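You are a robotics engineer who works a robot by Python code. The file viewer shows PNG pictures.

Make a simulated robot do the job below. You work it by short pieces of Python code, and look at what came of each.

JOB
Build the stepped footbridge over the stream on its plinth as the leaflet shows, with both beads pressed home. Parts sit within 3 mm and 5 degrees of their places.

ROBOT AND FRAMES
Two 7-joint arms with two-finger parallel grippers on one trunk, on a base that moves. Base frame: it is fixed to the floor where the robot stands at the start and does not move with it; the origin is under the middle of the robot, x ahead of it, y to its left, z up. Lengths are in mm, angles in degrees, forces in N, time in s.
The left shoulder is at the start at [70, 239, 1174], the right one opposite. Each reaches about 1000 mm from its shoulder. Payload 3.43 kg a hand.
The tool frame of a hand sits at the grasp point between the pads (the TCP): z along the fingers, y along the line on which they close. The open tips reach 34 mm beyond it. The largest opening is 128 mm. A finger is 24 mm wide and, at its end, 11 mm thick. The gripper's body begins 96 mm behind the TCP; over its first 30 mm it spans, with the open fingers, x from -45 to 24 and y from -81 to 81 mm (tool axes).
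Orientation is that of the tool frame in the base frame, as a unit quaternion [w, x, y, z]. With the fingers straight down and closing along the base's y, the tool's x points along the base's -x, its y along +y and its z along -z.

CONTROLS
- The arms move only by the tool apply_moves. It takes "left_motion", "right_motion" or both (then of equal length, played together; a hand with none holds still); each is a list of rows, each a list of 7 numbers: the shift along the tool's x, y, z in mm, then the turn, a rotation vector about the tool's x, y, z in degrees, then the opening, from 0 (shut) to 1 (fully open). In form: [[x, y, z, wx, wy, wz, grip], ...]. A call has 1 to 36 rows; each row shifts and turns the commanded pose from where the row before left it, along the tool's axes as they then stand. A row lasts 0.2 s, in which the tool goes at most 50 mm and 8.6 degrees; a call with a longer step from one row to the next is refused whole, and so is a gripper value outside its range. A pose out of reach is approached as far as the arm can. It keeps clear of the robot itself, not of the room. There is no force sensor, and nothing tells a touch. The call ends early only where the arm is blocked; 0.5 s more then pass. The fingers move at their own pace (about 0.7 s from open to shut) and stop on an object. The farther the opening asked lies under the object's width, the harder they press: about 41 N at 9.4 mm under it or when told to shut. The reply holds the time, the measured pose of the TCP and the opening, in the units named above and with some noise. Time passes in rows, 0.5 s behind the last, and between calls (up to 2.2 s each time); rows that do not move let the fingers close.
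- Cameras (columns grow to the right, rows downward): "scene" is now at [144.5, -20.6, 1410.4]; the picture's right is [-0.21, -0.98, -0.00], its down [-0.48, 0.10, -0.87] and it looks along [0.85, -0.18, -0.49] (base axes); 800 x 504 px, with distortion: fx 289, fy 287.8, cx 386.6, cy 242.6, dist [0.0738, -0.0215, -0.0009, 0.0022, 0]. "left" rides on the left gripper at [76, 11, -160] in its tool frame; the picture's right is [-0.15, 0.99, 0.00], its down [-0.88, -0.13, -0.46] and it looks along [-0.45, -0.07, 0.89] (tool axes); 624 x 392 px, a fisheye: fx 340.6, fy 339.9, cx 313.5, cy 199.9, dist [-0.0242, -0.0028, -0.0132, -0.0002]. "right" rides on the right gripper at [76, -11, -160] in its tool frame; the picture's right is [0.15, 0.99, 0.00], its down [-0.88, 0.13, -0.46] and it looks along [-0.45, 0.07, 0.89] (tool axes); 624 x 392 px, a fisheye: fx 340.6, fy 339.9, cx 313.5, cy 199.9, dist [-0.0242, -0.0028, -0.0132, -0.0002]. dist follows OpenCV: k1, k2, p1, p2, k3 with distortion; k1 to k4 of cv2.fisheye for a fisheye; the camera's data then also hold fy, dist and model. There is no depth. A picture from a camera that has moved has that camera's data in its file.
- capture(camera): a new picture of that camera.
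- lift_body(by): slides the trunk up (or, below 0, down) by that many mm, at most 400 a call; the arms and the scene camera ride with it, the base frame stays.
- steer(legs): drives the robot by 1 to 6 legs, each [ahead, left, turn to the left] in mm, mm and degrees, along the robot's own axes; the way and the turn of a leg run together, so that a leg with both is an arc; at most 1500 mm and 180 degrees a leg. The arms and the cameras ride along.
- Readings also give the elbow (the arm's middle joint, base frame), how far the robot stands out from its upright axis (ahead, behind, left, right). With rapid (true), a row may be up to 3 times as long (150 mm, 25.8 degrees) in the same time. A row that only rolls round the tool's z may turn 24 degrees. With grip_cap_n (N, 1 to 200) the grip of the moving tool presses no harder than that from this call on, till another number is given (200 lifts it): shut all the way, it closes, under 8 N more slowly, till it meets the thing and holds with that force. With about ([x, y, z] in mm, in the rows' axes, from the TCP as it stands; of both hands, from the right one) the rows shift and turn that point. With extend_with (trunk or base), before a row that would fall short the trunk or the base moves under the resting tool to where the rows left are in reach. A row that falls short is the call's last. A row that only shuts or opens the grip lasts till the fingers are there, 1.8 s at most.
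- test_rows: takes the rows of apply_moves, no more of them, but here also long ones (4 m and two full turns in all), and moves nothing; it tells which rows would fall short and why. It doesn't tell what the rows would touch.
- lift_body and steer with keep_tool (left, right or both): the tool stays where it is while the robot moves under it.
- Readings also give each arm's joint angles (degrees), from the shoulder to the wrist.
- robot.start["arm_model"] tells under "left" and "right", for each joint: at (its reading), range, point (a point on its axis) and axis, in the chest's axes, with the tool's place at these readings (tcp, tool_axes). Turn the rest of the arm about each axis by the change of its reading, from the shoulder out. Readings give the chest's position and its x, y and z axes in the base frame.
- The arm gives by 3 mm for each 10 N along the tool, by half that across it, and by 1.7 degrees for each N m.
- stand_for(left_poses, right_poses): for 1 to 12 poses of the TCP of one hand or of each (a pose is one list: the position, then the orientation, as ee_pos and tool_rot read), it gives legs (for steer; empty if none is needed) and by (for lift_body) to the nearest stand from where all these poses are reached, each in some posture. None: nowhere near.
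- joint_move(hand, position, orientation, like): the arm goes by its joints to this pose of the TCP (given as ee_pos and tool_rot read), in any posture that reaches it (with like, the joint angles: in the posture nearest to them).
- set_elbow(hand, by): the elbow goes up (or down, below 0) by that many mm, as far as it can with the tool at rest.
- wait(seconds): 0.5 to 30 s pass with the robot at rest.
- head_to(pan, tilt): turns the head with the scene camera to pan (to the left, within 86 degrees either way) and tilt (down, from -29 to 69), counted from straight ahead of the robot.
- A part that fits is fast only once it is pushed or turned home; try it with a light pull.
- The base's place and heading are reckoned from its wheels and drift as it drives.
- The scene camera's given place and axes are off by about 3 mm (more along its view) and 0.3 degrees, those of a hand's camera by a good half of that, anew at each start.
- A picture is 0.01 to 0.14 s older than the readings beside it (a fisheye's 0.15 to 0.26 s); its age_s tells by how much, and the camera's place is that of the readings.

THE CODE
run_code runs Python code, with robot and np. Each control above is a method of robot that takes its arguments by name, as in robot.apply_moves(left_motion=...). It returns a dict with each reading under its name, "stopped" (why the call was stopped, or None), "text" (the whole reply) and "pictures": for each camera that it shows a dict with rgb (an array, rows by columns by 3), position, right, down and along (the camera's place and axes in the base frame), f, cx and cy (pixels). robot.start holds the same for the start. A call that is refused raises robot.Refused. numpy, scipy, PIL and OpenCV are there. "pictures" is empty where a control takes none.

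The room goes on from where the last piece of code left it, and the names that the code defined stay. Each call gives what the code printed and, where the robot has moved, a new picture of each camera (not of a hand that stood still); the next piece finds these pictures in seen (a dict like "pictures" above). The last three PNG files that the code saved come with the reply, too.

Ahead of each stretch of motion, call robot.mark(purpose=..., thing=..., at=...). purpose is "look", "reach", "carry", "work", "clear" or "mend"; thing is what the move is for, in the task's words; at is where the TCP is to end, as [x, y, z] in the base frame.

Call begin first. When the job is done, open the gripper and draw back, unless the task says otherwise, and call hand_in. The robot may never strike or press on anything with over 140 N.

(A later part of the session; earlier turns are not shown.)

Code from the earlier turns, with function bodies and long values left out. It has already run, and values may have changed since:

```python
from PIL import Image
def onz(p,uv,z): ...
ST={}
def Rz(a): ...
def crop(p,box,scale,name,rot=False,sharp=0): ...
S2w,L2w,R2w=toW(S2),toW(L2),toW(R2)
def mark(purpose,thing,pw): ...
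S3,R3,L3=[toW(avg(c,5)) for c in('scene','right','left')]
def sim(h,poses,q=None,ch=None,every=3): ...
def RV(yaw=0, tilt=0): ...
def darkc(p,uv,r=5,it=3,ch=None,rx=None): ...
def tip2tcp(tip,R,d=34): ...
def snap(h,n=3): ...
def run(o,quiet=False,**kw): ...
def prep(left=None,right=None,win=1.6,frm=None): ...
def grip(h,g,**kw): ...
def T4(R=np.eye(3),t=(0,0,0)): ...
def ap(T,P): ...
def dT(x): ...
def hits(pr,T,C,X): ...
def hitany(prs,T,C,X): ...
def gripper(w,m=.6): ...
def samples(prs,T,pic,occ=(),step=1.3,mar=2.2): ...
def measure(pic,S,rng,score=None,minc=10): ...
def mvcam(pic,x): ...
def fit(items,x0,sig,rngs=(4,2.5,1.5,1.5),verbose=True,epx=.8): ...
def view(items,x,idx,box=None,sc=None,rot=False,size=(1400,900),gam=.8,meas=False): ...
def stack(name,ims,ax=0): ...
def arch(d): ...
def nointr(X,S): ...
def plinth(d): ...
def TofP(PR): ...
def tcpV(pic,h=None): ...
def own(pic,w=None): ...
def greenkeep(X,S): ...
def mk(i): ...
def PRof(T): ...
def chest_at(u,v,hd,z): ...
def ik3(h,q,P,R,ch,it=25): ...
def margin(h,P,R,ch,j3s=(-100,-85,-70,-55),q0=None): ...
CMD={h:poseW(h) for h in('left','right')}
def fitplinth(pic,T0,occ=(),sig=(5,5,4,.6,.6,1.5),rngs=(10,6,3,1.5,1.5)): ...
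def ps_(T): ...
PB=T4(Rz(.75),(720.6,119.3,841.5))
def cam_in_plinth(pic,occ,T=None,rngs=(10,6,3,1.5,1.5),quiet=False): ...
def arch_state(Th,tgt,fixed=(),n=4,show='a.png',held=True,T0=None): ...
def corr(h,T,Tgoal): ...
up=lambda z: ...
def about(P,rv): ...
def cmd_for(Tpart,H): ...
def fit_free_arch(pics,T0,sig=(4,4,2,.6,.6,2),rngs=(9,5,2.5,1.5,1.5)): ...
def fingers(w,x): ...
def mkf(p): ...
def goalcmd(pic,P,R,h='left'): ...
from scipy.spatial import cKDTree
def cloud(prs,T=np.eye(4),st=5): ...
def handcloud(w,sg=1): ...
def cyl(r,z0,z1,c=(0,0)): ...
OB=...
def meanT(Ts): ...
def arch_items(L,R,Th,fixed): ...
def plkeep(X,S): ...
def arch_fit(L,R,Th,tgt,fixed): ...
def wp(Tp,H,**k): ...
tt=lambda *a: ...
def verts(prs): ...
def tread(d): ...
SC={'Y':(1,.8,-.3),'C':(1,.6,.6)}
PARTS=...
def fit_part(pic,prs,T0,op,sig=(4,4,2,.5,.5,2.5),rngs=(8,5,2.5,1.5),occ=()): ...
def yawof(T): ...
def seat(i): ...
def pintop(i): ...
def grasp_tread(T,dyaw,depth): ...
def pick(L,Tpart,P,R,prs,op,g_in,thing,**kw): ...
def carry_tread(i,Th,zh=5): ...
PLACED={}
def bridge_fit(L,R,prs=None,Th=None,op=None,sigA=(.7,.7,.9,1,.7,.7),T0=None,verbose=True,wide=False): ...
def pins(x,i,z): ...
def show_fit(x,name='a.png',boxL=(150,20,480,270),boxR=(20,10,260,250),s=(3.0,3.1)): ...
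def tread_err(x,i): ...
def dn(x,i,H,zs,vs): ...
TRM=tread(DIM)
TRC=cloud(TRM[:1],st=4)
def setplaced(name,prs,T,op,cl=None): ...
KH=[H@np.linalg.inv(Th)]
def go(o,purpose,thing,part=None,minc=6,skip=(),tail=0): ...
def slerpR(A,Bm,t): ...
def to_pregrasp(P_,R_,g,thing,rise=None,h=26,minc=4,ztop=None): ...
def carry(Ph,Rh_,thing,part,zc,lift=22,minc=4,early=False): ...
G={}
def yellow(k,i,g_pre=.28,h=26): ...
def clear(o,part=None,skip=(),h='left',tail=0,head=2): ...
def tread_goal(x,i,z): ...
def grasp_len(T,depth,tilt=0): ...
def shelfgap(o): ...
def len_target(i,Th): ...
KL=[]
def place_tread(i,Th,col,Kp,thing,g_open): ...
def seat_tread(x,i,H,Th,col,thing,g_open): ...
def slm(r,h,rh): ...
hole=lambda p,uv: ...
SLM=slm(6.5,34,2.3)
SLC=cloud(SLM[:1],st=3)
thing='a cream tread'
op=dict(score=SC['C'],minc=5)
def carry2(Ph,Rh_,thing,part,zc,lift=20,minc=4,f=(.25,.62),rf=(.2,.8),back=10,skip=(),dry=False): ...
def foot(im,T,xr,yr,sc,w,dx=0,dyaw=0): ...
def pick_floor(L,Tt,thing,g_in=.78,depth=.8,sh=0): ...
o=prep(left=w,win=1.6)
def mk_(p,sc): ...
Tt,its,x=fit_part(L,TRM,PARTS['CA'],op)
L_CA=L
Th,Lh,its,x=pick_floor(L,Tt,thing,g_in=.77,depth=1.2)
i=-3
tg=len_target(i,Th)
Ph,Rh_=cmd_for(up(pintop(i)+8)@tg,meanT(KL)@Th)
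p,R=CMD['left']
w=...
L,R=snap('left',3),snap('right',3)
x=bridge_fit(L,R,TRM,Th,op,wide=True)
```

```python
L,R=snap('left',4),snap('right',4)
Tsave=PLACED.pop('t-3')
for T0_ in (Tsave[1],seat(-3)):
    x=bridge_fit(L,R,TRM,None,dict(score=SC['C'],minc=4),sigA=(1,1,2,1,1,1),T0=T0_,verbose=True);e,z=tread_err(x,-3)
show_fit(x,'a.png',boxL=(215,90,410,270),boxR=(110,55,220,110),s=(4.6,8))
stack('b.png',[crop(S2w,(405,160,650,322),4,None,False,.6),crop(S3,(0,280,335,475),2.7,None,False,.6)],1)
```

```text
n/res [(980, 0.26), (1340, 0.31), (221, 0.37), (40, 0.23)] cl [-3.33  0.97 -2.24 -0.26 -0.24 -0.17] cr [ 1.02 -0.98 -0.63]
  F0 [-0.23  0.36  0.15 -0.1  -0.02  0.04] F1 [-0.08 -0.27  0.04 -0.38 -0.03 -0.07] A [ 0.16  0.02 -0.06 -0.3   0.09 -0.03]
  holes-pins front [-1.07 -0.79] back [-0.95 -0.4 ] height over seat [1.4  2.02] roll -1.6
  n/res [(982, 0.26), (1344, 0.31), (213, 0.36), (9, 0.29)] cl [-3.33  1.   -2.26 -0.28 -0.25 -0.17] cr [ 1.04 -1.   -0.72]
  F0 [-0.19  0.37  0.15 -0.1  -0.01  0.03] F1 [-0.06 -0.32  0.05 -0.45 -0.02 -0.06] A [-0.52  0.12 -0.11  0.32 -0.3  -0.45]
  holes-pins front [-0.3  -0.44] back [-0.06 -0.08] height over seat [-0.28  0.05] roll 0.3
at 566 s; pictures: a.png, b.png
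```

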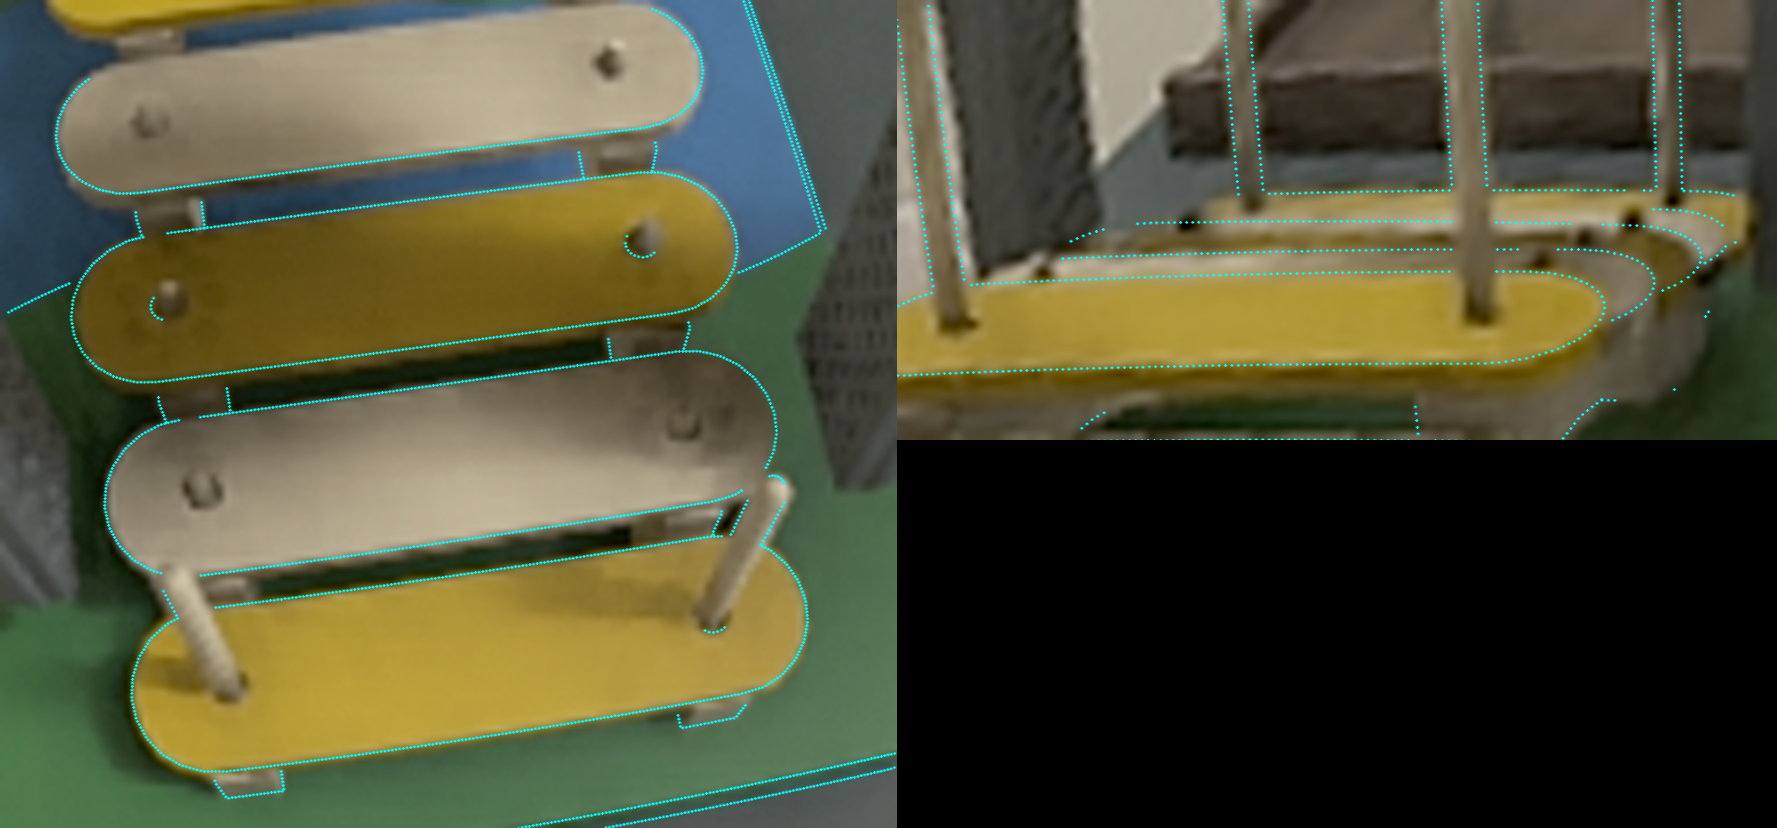

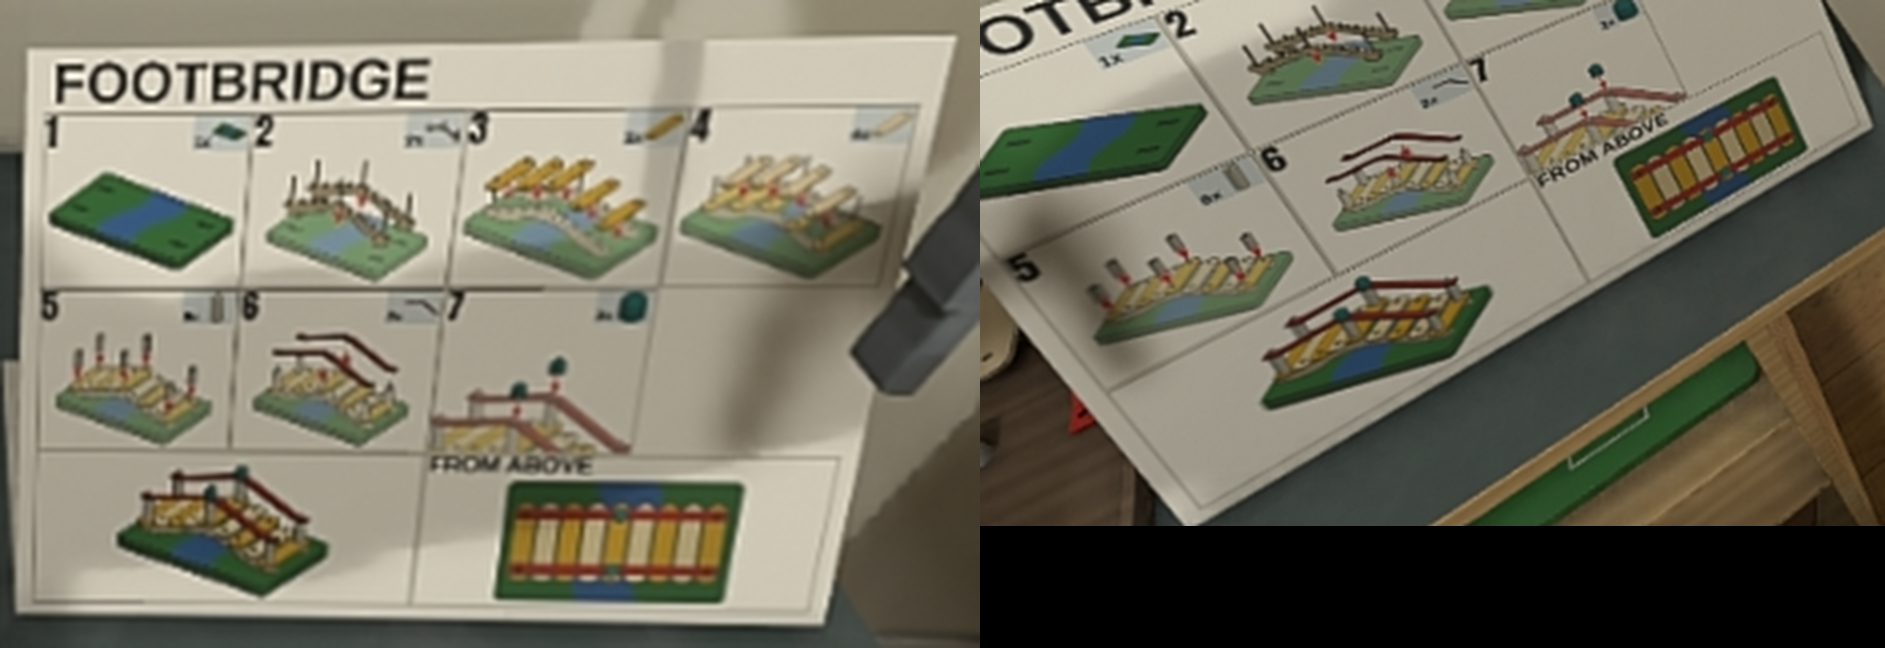

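```python
setplaced('t-3',TRM,x['T'],dict(score=SC['C'],minc=5),TRC)
opS=dict(score=(1,1,1),minc=6)
for k,uv in (('S1',(392,16)),('S2',(294,13))):
    X=onz(L_CA,darkc(L_CA,uv,r=3),861.8);PARTS[k]=tt(X[0]-1.5,X[1],826.8);OB[k]=ap(PARTS[k],SLC);print(k,X)
SG=20.  # tips this far above the sleeve's foot
def fit_slv(pic,T0,sig=(4,4,1.2,.3,.3,.01),rngs=(8,5,2.5,1.5)): return fit_part(pic,SLM,T0,opS,sig=sig,rngs=rngs)
def grasp_slv(T,yaw=0,sh=-2):
    R=RV(yaw,0);return tip2tcp(T[:3,3]+[0,0,SG],R)+R[:,0]*sh,R
thing='a white sleeve'
P_,R_=grasp_slv(PARTS['S6']);pre=P_+[0,0,26];p,R=CMD['left'];print(P_)
w=[dict(p=p+[0,0,22],v=22),dict(p=(632,117,950),v=34),dict(p=(575,105,955),R=slerpR(R,R_,.3),g=.6),dict(p=(490,80,930),R=R_,g=.24),dict(p=pre,v=18)]
o=prep(left=w,win=1.6);sim('left',o['left'][0]+[(P_,R_)]);go(o,'reach',thing,minc=4)
L=snap('left',3);Tt,its,x=fit_slv(L,PARTS['S6']);print('  found',ps_(Tt))
Image.fromarray(view(its,x,[0],box=(230,80,400,240),sc=5,rot=True)).save('a.png')
```

```text
S1 [ 98.9   45.08 861.8 ]
S2 [153.88  46.64 861.8 ]
[476.89  78.35 880.8 ]
0 [651. 117. 897.] q [ 100.   17. -109.  114.   92.  -72.   15.] e 0.0 elb [ 334.  169. 1237.] wr [ 651.  117. 1133.]
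3 [632. 116. 945.] q [ 104.   20. -106.  117.   97.  -74.   15.] e 0.0 elb [ 309.  161. 1268.] wr [ 632.  117. 1181.]
6 [584. 107. 954.] q [ 107.   27. -108.  124.   97.  -74.   36.] e 0.0 elb [ 260.  149. 1281.] wr [ 584.  107. 1190.]
9 [549.  97. 947.] q [ 108.   31. -110.  128.   96.  -72.   60.] e 0.3 elb [ 228.  140. 1282.] wr [ 549.   97. 1183.]
12 [517.  88. 938.] q [ 108.   35. -112.  132.   94.  -72.   83.] e 0.2 elb [ 199.  130. 1279.] wr [ 517.   88. 1174.]
15 [487.  80. 924.] q [ 108.   40. -115.  136.   90.  -71.  102.] e 0.3 elb [ 170.  119. 1269.] wr [ 487.   80. 1160.]
18 [477.  78. 881.] q [ 103.   40. -118.  136.   83.  -69.  104.] e 0.0 elb [ 165.  123. 1240.] wr [ 477.   78. 1117.]
  clear {'archB': (14.5, 2, 'hand'), 'archF': (18.0, 2, 'hand'), 'S6': (15.0, 16, 'hand'), 't-2': (8.8, 1, 'hand'), 't-4': (23.6, 1, 'hand'), 't-3': (14.7, 1, 'hand')} zmin 873
  arm-shelf 122 end q [ 106.   41. -116.  136.   87.  -70.  103.]
17 rows: every row is in reach
left [475.81  79.08 906.5 ] w 30.4 dev [-1.08  0.72 -0.3   0.08  0.09 -0.22] elb [ 161.  116. 1262.] [ 107.   41. -117.  137.   87.  -70.  103.] t 572.8 chest 1173.5
  edges [(131, 0.0, 0.22)]
  found [478.6   75.35 827.08   0.06   0.01   0.  ]
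at 574 s; pictures: scene, left, a.png
```

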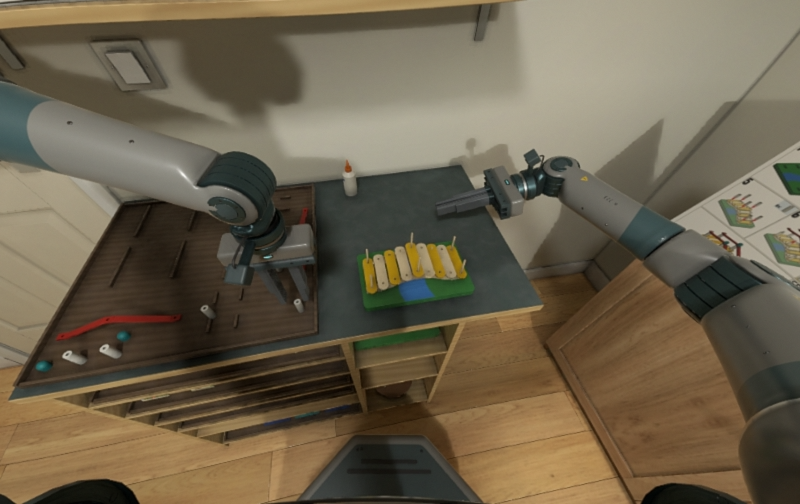

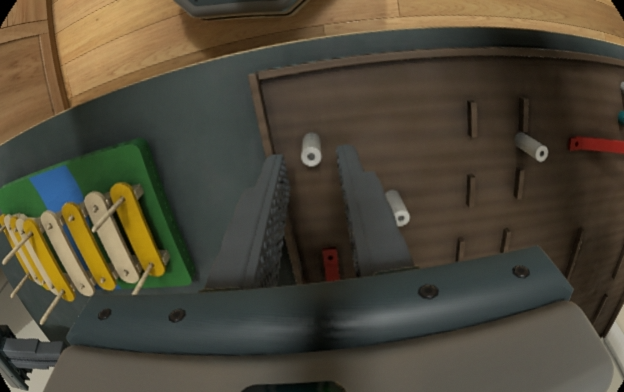

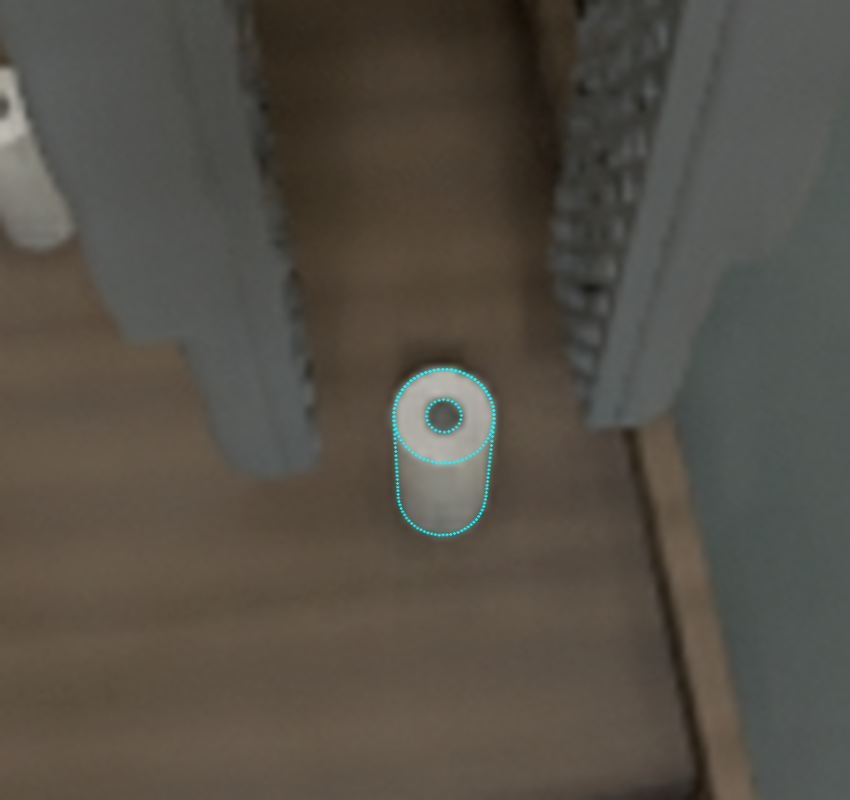

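```python
def pick_slv(L,Tt,k,yaw=0):
    P_,R_=grasp_slv(Tt,yaw);g=goalcmd(L,P_,R_);mark('reach',thing,g[0]);p=CMD['left'][0]
    run(prep(left=[dict(p=np.r_[g[0][:2],p[2]-(p[2]-g[0][2])*.35],R=g[1],v=11,g=.18),dict(p=g[0],v=9)],win=1),quiet=True)
    L1=snap('left',1);T1,its,x=fit_slv(L1,Tt,(2,2,1.2,.3,.3,.01),(5,2.5,1.5));Tr=np.linalg.inv(TofP(tcpV(L1)))@T1;print('  sleeve in tool',Tr[:3,3])
    if np.abs(Tr[:3,3]-[2,0,54]).max()>3.5: raise RuntimeError('not centred')
    grip('left',0);OB.pop(k,None)
    L2_=snap('left',3);Tr[1,3]=0;Tg,its,x=fit_slv(L2_,TofP(tcpV(L2_))@Tr,(1,1,.8,1.2,1.2,.01),(3,2,1.5))
    Th=np.linalg.inv(TofP(tcpV(L2_)))@Tg;print('  held',Th[:3,3],'axis',np.degrees(Th[:2,2]),x['sd']['A']);G.update(Th=Th,Lh=L2_,its=its,xh=x)
    if not 9<ST['left_width']<14.5: raise RuntimeError('grip odd')
    return Th
Th=pick_slv(L,Tt,'S6')
Image.fromarray(view(G['its'],G['xh'],[0],box=(270,120,360,220),sc=8,rot=True)).save('a.png')
```

```text
edges [(146, -0.05, 0.25)]
  sleeve in tool [ 1.49  1.17 52.35]
left [478.31  78.38 880.9 ] w 11.7 dev [ 0.8   0.05  0.59 -0.01 -0.28 -0.16] elb [ 165.  122. 1240.] [ 104.   40. -118.  137.   83.  -69.  105.] t 576.7 chest 1173.5
  edges [(70, 0.0, 0.23)]
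  held [ 1.47 -0.05 52.17] axis [0.22 0.11] [0.26 0.32 0.74 0.45 0.55 0.01]
at 578 s; pictures: scene, left, a.png
```

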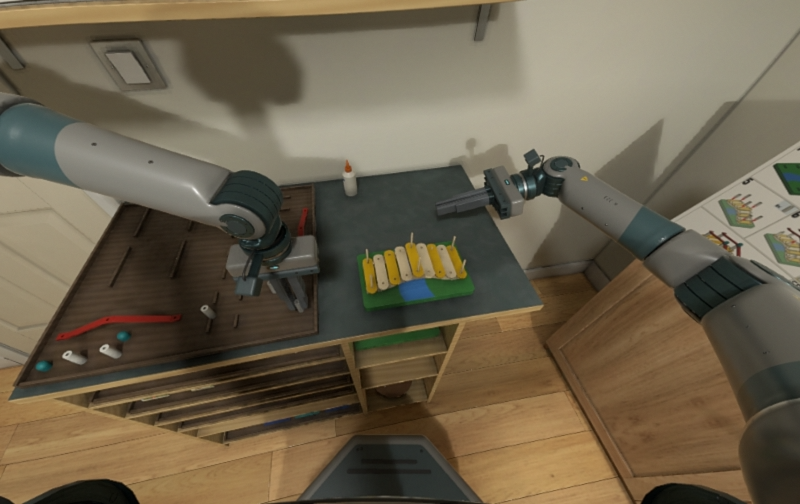

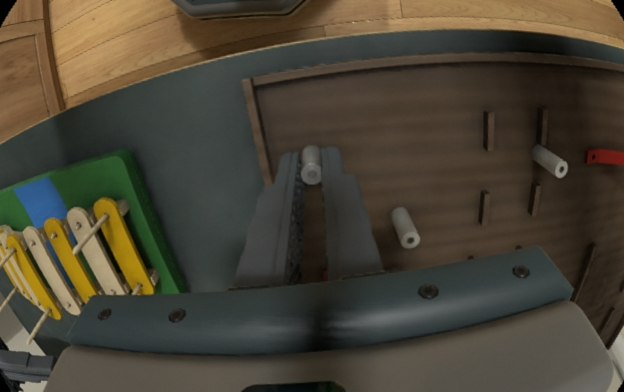

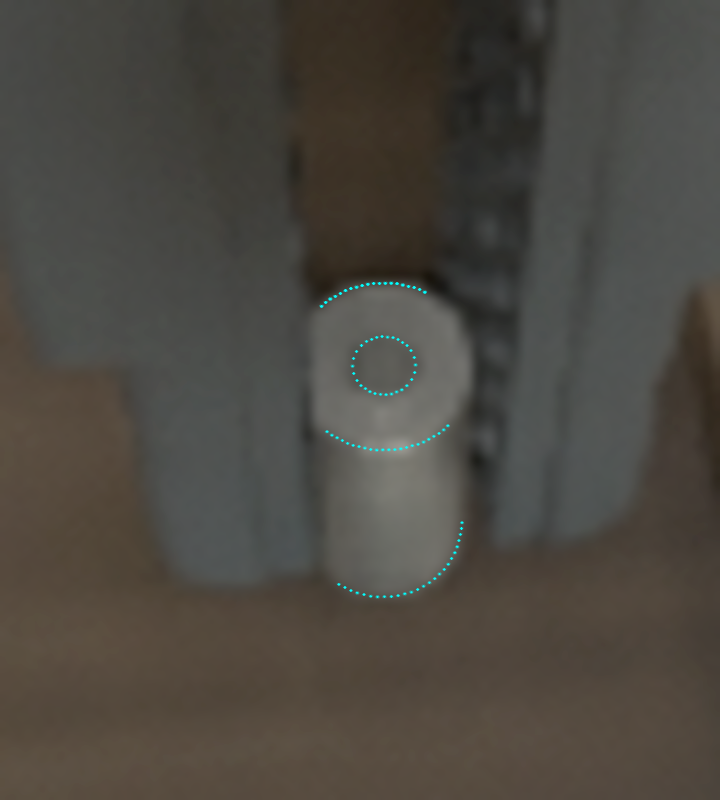

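```python
KS=[meanT(KH[:2])]
def pinN(row,i,z): return ap(PB,[24*i,(-32,32)[row],44-8*abs(i)+z])
def Tup(P,Th,yaw=0):
    # upright part at P, turned so that the tool has this yaw
    R0=RV(yaw,0)@Th[:3,:3];return T4(Rz(np.degrees(np.arctan2(R0[1,0],R0[0,0]))),P)
def slv_err(x,row,i):
    T=x['T'];z=T[2,3]-PB[2,3]-44+8*abs(i);e=(T[:3,3]-pins(x,i,min(z,50))[row])[:2]
    print('  foot-pin',e,'height %.1f'%z,'lean',np.degrees(T[:2,2]));return e,z
def slv_goal(x,row,i,z):
    T=x['T'];Tf=(x['TF'],x['TB'])[row];return T4(Rz(yawof(T)),np.r_[pins(x,i,min(z,50))[row][:2],PB[2,3]+44-8*abs(i)+z])
def carry_slv(Th,row,i,via=(),zh=6):
    Ph,Rh_=cmd_for(Tup(pinN(row,i,50+zh),Th),meanT(KS[-3:])@Th);p,R=CMD['left']
    w=[dict(p=p+[0,0,14],v=14)]+[dict(p=v_) for v_ in via]
    w[-1].update(R=Rh_,v=40);w+=[dict(p=Ph+[0,0,7],v=22),dict(p=Ph,v=8)]
    go(prep(left=w,win=1.6),'carry',thing,ap(Th,SLC),4)
def look_slv(Th,row,i,n=2,wide=False,show=None):
    L,R=snap('left',n),snap('right',n);x=bridge_fit(L,R,SLM,Th,opS,sigA=(.5,.5,.9,.7,.7,.01),wide=wide);e,z=slv_err(x,row,i);G.update(x=x,L=L,R=R)
    if show: show_fit(x,show,boxL=(200,70,430,260),s=(4,3.1))
    return x,e,z
carry_slv(Th,0,4,via=[(500,74,935),(640,60,985),(740,58,990),(808,80,985)])
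x,e,z=look_slv(Th,0,4,3,True,'a.png')
```

```text
clear {'archF': (9.1, 13, 'part')} zmin 840
  arm-shelf 139 end q [ 106.   -5. -104.   93.  105.  -75.  104.]
14 rows: every row is in reach
left [817.72  91.74 964.  ] w 11.7 dev [-1.23  1.01  0.06  0.18 -0.06  0.25] elb [ 489.  138. 1284.] [ 106.   -4. -104.   95.  105.  -75.  105.] t 584.7 chest 1173.0
  n/res [(1198, 0.23), (1333, 0.31), (43, 0.23), (18, 0.29)] cl [-3.02  1.6  -0.53 -0.04  0.1   0.11] cr [-1.04 -0.22  0.5 ]
  F0 [-0.08  0.39  0.14  0.   -0.01  0.04] F1 [-0.18 -0.28  0.06 -0.11 -0.02 -0.  ] A [ 0.04 -0.03 -0.16  0.01  0.1  -0.  ]
  foot-pin [-2.03  2.44] height 55.3 lean [ 0.17 -0.13]
at 587 s; pictures: scene, left, a.png
```

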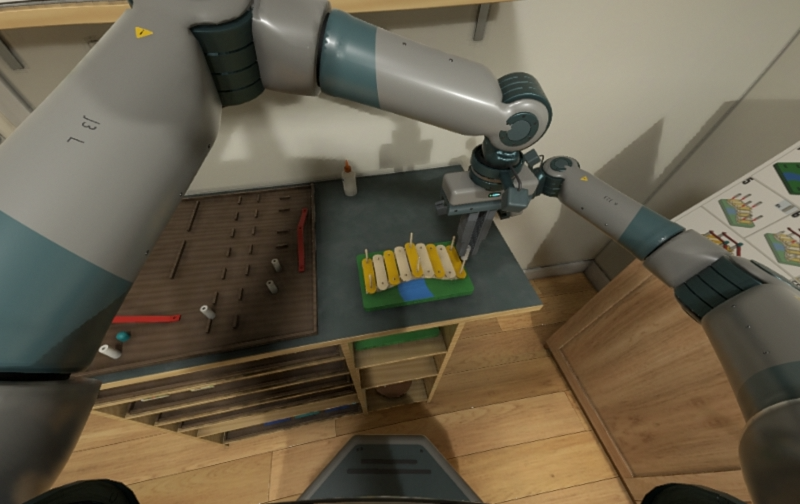

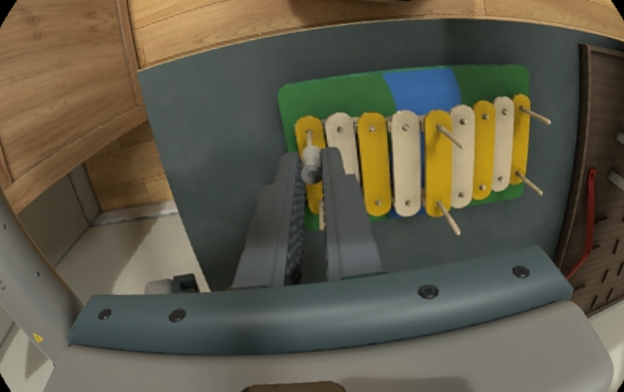

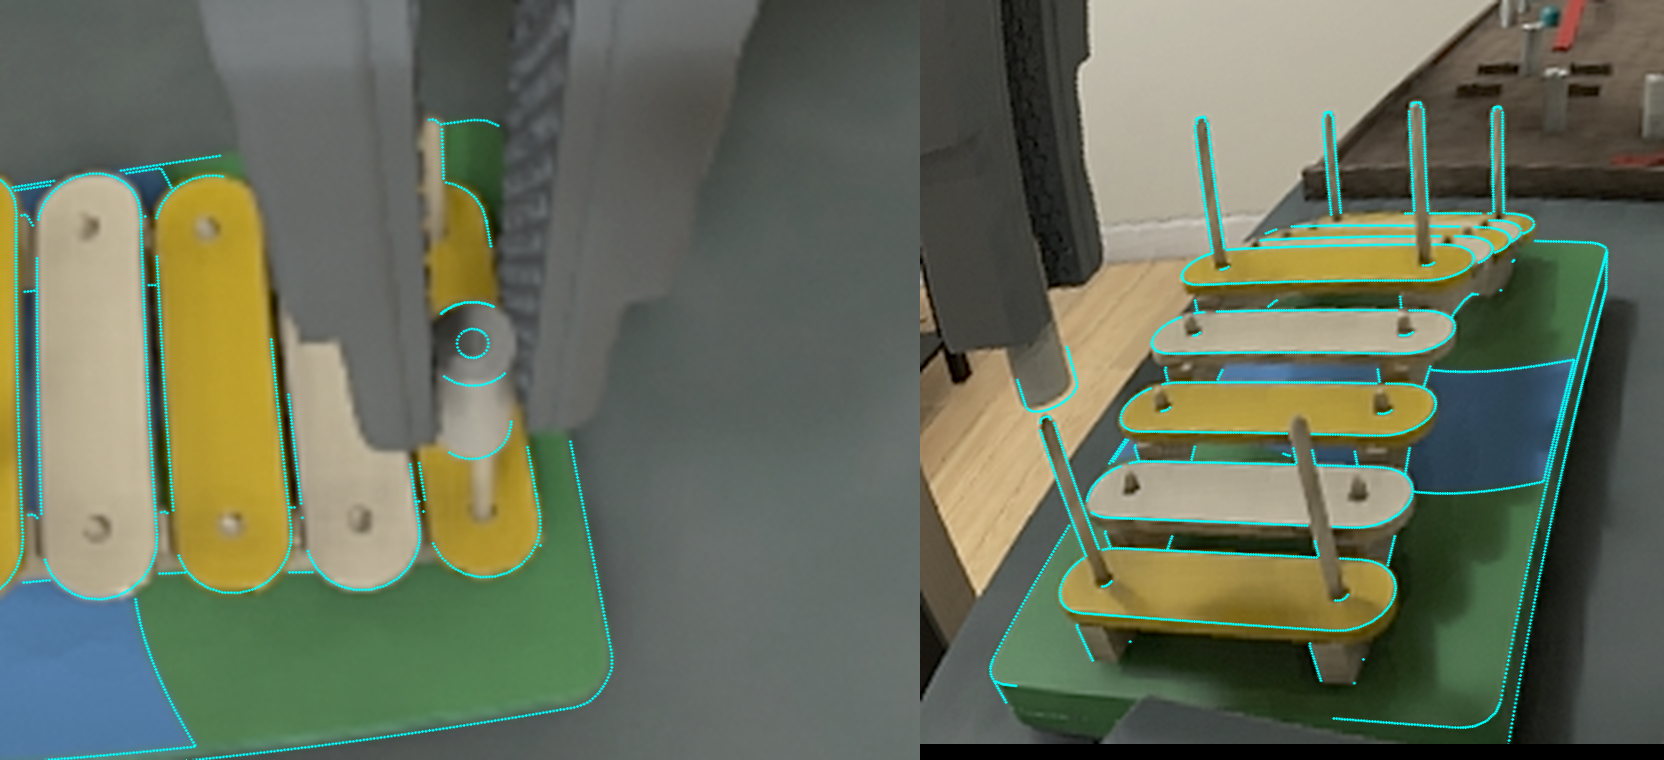

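```python
def dnS(x,row,i,H,zs,vs): return run(prep(left=[wp(slv_goal(x,row,i,z),H,v=v,t=1) for z,v in zip(zs,vs)],win=.6))
def place_slv(Th,row,i,x=None):
    if x is None: x,e,z=look_slv(Th,row,i,3,True,'a.png')
    else: e,z=slv_err(x,row,i)
    Hs=[np.linalg.inv(TofP(CMD['left']))@x['T']];G.update(Hs=Hs)
    if np.abs(e).max()>5 or z<51: raise RuntimeError('hover odd')
    mark('work',thing,cmd_for(slv_goal(x,row,i,4),Hs[0])[0])
    if np.abs(e).max()>2.0:
        dnS(x,row,i,Hs[0],(52,),(2.5,));x,e,z=look_slv(Th,row,i);Hs.append(np.linalg.inv(TofP(CMD['left']))@x['T'])
    H=meanT(Hs);dnS(x,row,i,H,(51.4,45),(2,2));x,e,z=look_slv(Th,row,i,2,False,'b.png')
    if z>47.3 or np.abs(e).max()>1.2: raise RuntimeError('not engaged')
    Hs.append(np.linalg.inv(TofP(CMD['left']))@x['T']);H=meanT(Hs);KS.append(H@np.linalg.inv(Th));seat_slv(x,row,i,H,Th)
def seat_slv(x,row,i,H,Th):
    dnS(x,row,i,H,(38,9,4.2),(6,10,3));x,e,z=look_slv(Th,row,i)
    if z>6.5: show_fit(x,'b.png');raise RuntimeError('not seated')
    mark('clear',thing,CMD['left'][0]);grip('left',.2)
    L,R=snap('left',2),snap('right',2);x=bridge_fit(L,R,SLM,None,opS,sigA=(.5,.5,1.2,.7,.7,.01),T0=slv_goal(x,row,i,4),verbose=False);slv_err(x,row,i);G.update(x=x,L=L,R=R)
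    setplaced('s%d%d'%(row,i),SLM,x['T'],opS,SLC);stack('b.png',[crop(L,(180,50,450,270),3.2,None,True,.4),crop(R,(20,20,260,250),3.1,None,False,.4)],1)
place_slv(Th,0,4,x)
```

```text
foot-pin [-2.03  2.44] height 55.3 lean [ 0.17 -0.13]
left [820.54  89.26 960.9 ] w 11.7 dev [-0.28  0.85  0.26  0.3   0.28  0.25] elb [ 492.  138. 1282.] [ 106.   -5. -104.   94.  105.  -74.  105.] t 588.1 chest 1173.0
  n/res [(1413, 0.29), (1342, 0.31), (43, 0.26), (18, 0.31)] cl [-3.77  1.29 -2.1   0.1   0.04  0.07] cr [-1.17 -0.14  0.47]
  F0 [-0.    0.37  0.16  0.06 -0.01  0.05] F1 [-0.22 -0.22  0.06 -0.08 -0.01  0.02] A [ 0.   -0.14  0.44  0.12  0.12 -0.  ]
  foot-pin [ 0.39 -0.03] height 52.3 lean [ 0.19 -0.37]
left [820.83  88.49 954.6 ] w 11.7 dev [ 0.32 -0.14  1.11  0.27 -0.05 -0.25] elb [ 495.  139. 1279.] [ 105.   -5. -104.   95.  104.  -74.  105.] t 592.9 chest 1173.1
  n/res [(1253, 0.25), (1329, 0.37), (44, 0.21), (15, 0.53)] cl [-3.54  2.72 -1.7  -0.6  -0.02 -0.  ] cr [-1.66  0.14 -0.47]
  F0 [-0.09  0.06  0.14 -0.47 -0.04  0.07] F1 [-0.17 -0.31  0.07  0.47 -0.01 -0.02] A [-0.04 -0.06  0.15  0.07  0.2  -0.  ]
  foot-pin [0.58 0.33] height 46.9 lean [-0.22  0.48]
left [819.73  89.27 914.3 ] w 11.7 dev [-0.7   1.05  2.26  0.11 -0.12  0.14] elb [ 499.  144. 1256.] [ 102.   -5. -107.   95.  101.  -71.  106.] t 598.2 chest 1173.3
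  n/res [(1366, 0.29), (1114, 0.35), (27, 0.32), (12, 0.72)] cl [-4.67  2.54 -2.16 -0.47 -0.02  0.3 ] cr [-1.92  0.1  -0.14]
  F0 [ 0.12  0.06  0.16 -0.15 -0.04  0.12] F1 [-0.19 -0.22  0.07  0.33 -0.    0.02] A [-0.16 -0.04  0.58  0.17  0.13  0.  ]
  foot-pin [0.32 0.44] height 5.7 lean [-0.31  0.15]
left [819.83  89.28 914.4 ] w 25.7 dev [-0.6   1.06  2.36  0.02 -0.04  0.14] elb [ 499.  144. 1256.] [ 102.   -5. -107.   95.  101.  -71.  106.] t 600.0 chest 1173.3
  foot-pin [0.36 0.08] height 4.7 lean [-0.3  -0.02]
at 601 s; pictures: scene, left, b.png
```

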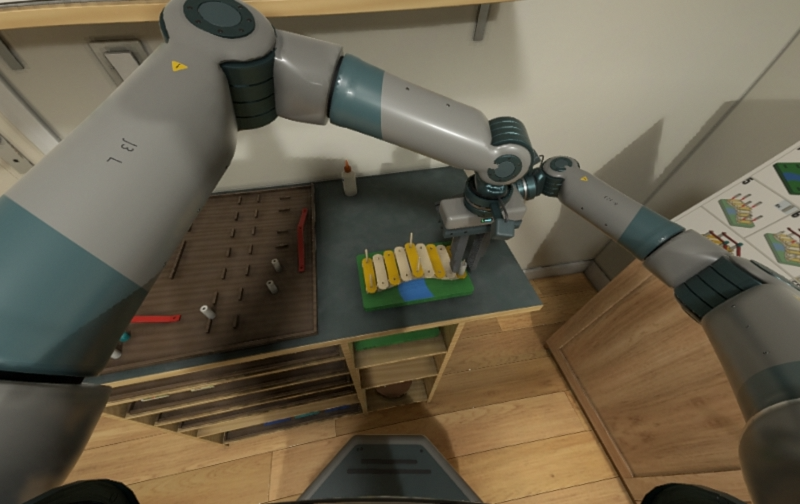

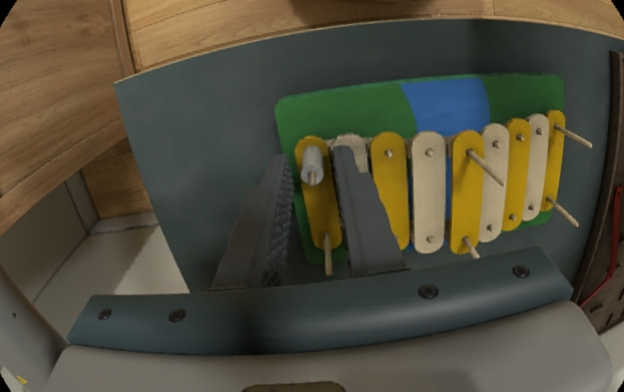

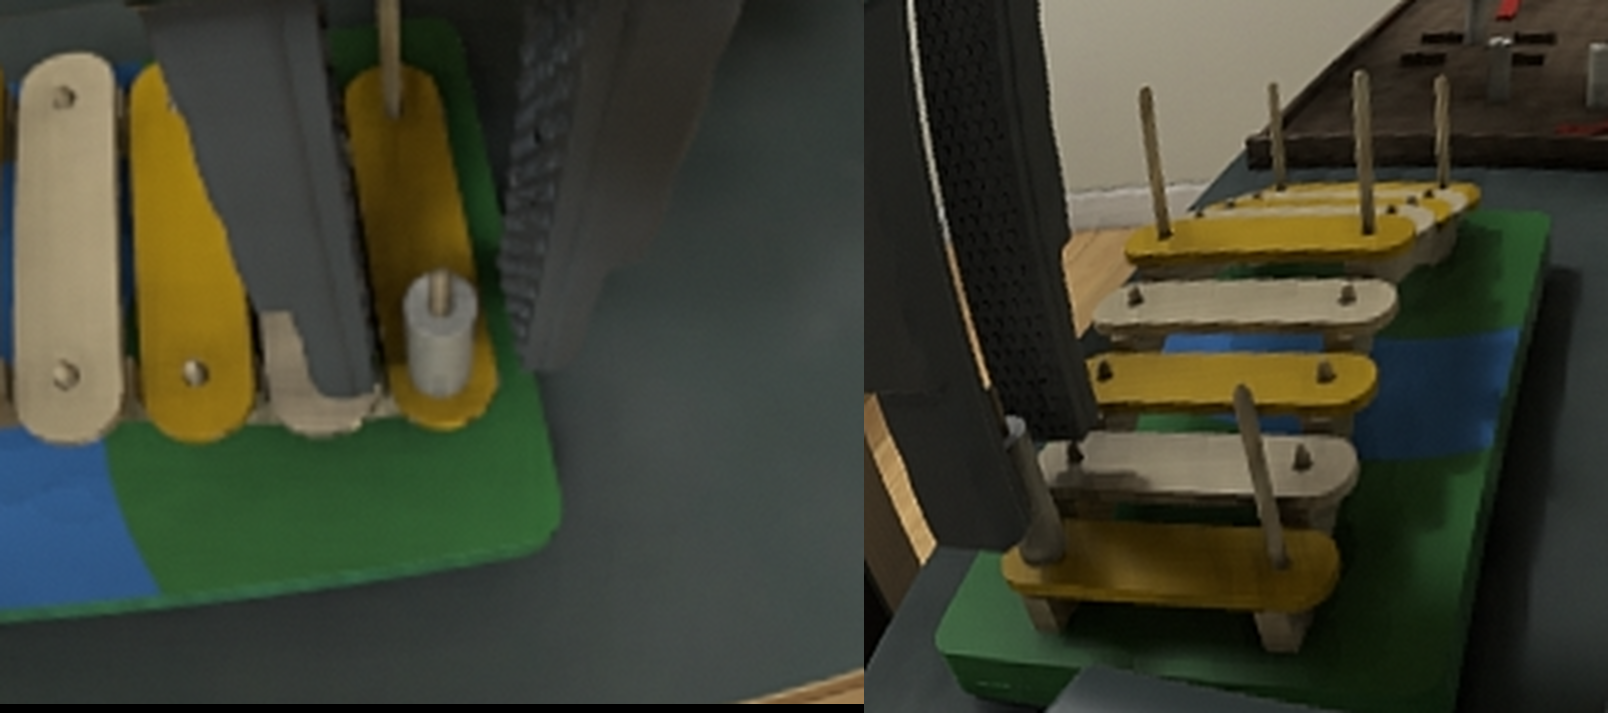

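```python
def fetch_slv(k,via,yaw=0):
    P_,R_=grasp_slv(PARTS[k],yaw);pre=P_+[0,0,26];p,R=CMD['left']
    w=[dict(p=p+[0,0,26],v=22)]+[dict(p=v_) for v_ in via];w[-1].update(R=R_,g=.24);w+=[dict(p=pre,v=18)]
    go(prep(left=w,win=1.6),'reach',thing,minc=4)
    L=snap('left',2);Tt,its,x=fit_slv(L,PARTS[k]);print('  found',ps_(Tt));G.update(Lp=L)
    if np.abs(Tt[:3,3]-PARTS[k][:3,3]).max()>5: raise RuntimeError('part odd')
    return pick_slv(L,Tt,k,yaw)
Th=fetch_slv('S4',[(795,95,975),(715,115,985),(560,128,960),(440,134,930)])
carry_slv(Th,1,4,via=[(445,137,935),(640,178,985),(740,182,990),(808,160,985)])
x,e,z=look_slv(Th,1,4,3,True,'a.png')
```

```text
clear {'archF': (10.6, 1, 'hand'), 'S4': (15.0, 13, 'hand'), 's04': (7.5, 1, 'hand')} zmin 873
  arm-shelf 134 end q [ 107.   50. -117.  129.   90.  -72.   86.]
14 rows: every row is in reach
left [417.92 133.73 908.6 ] w 30.9 dev [-2.08 -0.53  1.8   0.41 -0.06 -0.13] elb [  98.   80. 1246.] [ 108.   51. -117.  130.   89.  -73.   87.] t 608.1 chest 1172.7
  edges [(132, 0.02, 0.3)]
  found [421.87 132.49 827.31   0.02  -0.07  -0.  ]
  edges [(147, -0.08, 0.27)]
  sleeve in tool [ 2.42  1.73 52.49]
left [421.15 135.33 880.9 ] w 11.7 dev [-1.12  1.17  1.44  0.3   0.02  0.03] elb [ 106.   85. 1231.] [ 104.   50. -118.  130.   86.  -71.   88.] t 611.2 chest 1172.7
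  edges [(68, -0.0, 0.27)]
  held [ 2.07 -0.13 52.25] axis [0.14 0.32] [0.24 0.3  0.75 0.43 0.52 0.01]
  clear {'archB': (8.5, 14, 'part')} zmin 840
  arm-shelf 113 end q [ 104.   -4. -105.   83.  107.  -77.   93.]
15 rows: every row is in reach
left [818.92 154.96 964.3 ] w 11.7 dev [-0.14  0.71  0.34  0.1  -0.09  0.24] elb [ 488.  140. 1276.] [ 105.   -3. -105.   85.  106.  -76.   94.] t 617.0 chest 1173.9
  n/res [(1785, 0.25), (1127, 0.32), (53, 0.24), (13, 0.43)] cl [-4.31  1.75 -2.03 -0.32  0.01 -0.07] cr [-1.56  0.04 -0.28]
  F0 [ 0.06  0.28  0.14  0.17 -0.01  0.07] F1 [-0.2  -0.02  0.06 -0.34  0.   -0.01] A [ 0.04  0.05 -0.16  0.1   0.13 -0.  ]
  foot-pin [-0.81  1.36] height 56.0 lean [-0.18  0.04]
at 619 s; pictures: scene, left, a.png
```

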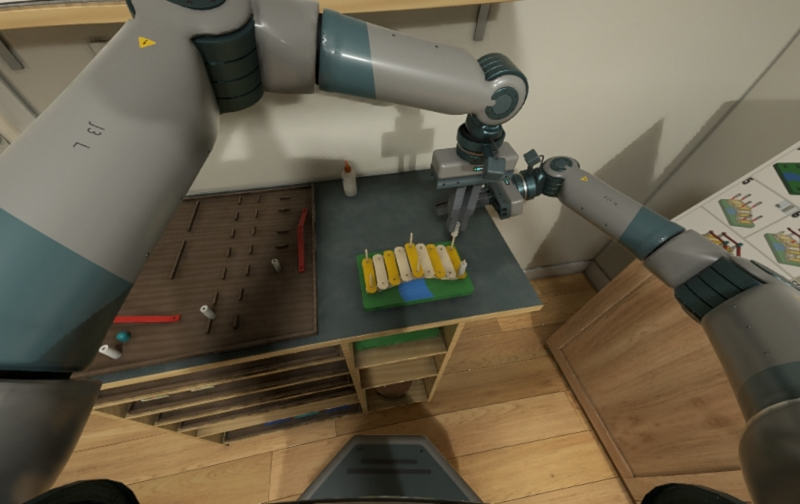

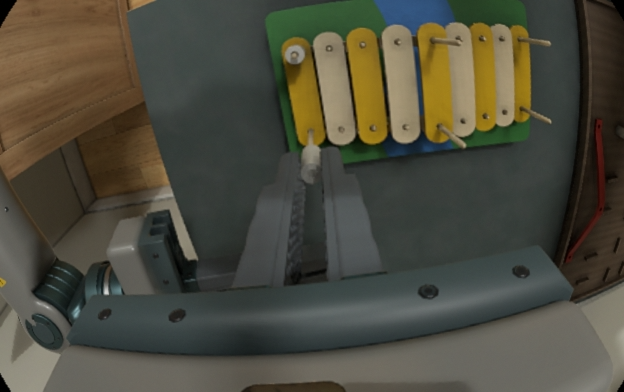

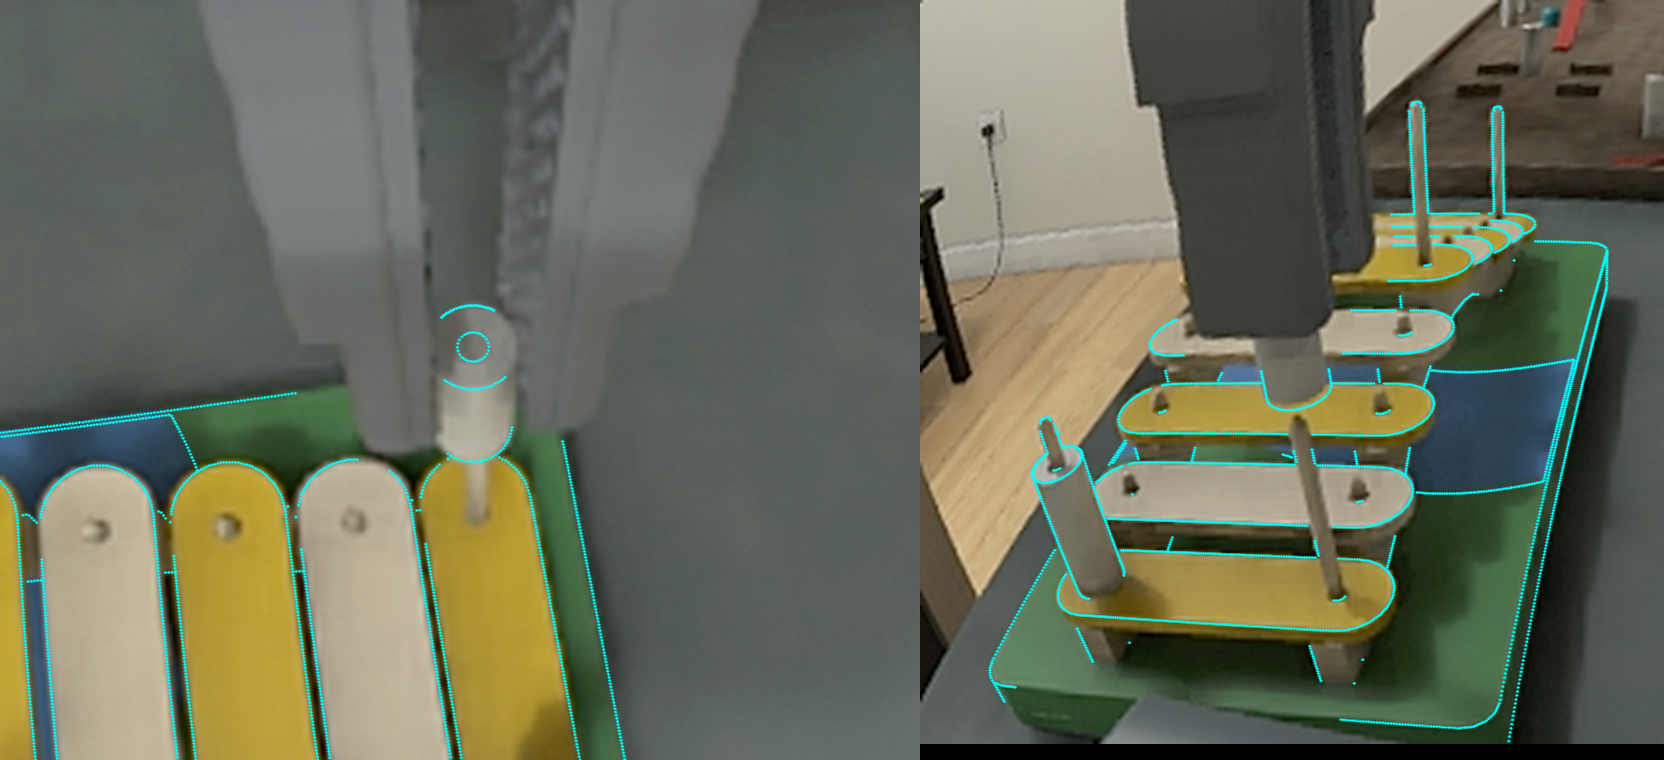

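```python
P,R=CMD['left'];X=handcloud(26)@R.T+P-[0,0,53];d=cKDTree(OB['obs']).query(X)[0].min();print('gap to right hand',d)
if d>15: place_slv(Th,1,4,x)
```

```text
gap to right hand 59.52344453431233
  foot-pin [-0.81  1.36] height 56.0 lean [-0.18  0.04]
left [820.7  151.95 958.5 ] w 11.7 dev [ 0.66 -0.87  5.54  0.14 -0.35  0.24] elb [ 487.  143. 1271.] [ 104.   -4. -105.   85.  106.  -76.   95.] t 621.0 chest 1173.6
  n/res [(1796, 0.23), (1081, 0.31), (53, 0.23), (12, 0.39)] cl [-4.03  0.68 -2.06 -0.34 -0.05 -0.02] cr [-1.44 -0.04 -0.18]
  F0 [ 0.01  0.3   0.14  0.24 -0.03  0.1 ] F1 [-0.22 -0.01  0.06 -0.3   0.   -0.01] A [-0.05 -0.19  0.4   0.15  0.17 -0.  ]
  foot-pin [ 0.62 -1.74] height 50.6 lean [-0.35 -0.12]
Traceback (most recent call last):
  File "code120", line 2, in <module>
    if d>15: place_slv(Th,1,4,x)
             ~~~~~~~~~^^^^^^^^^^
  File "code118", line 11, in place_slv
    if z>47.3 or np.abs(e).max()>1.2: raise RuntimeError('not engaged')
                                      ^^^^^^^^^^^^^^^^^^^^^^^^^^^^^^^^^
RuntimeError: not engaged
at 622 s; pictures: scene, left, b.png
```

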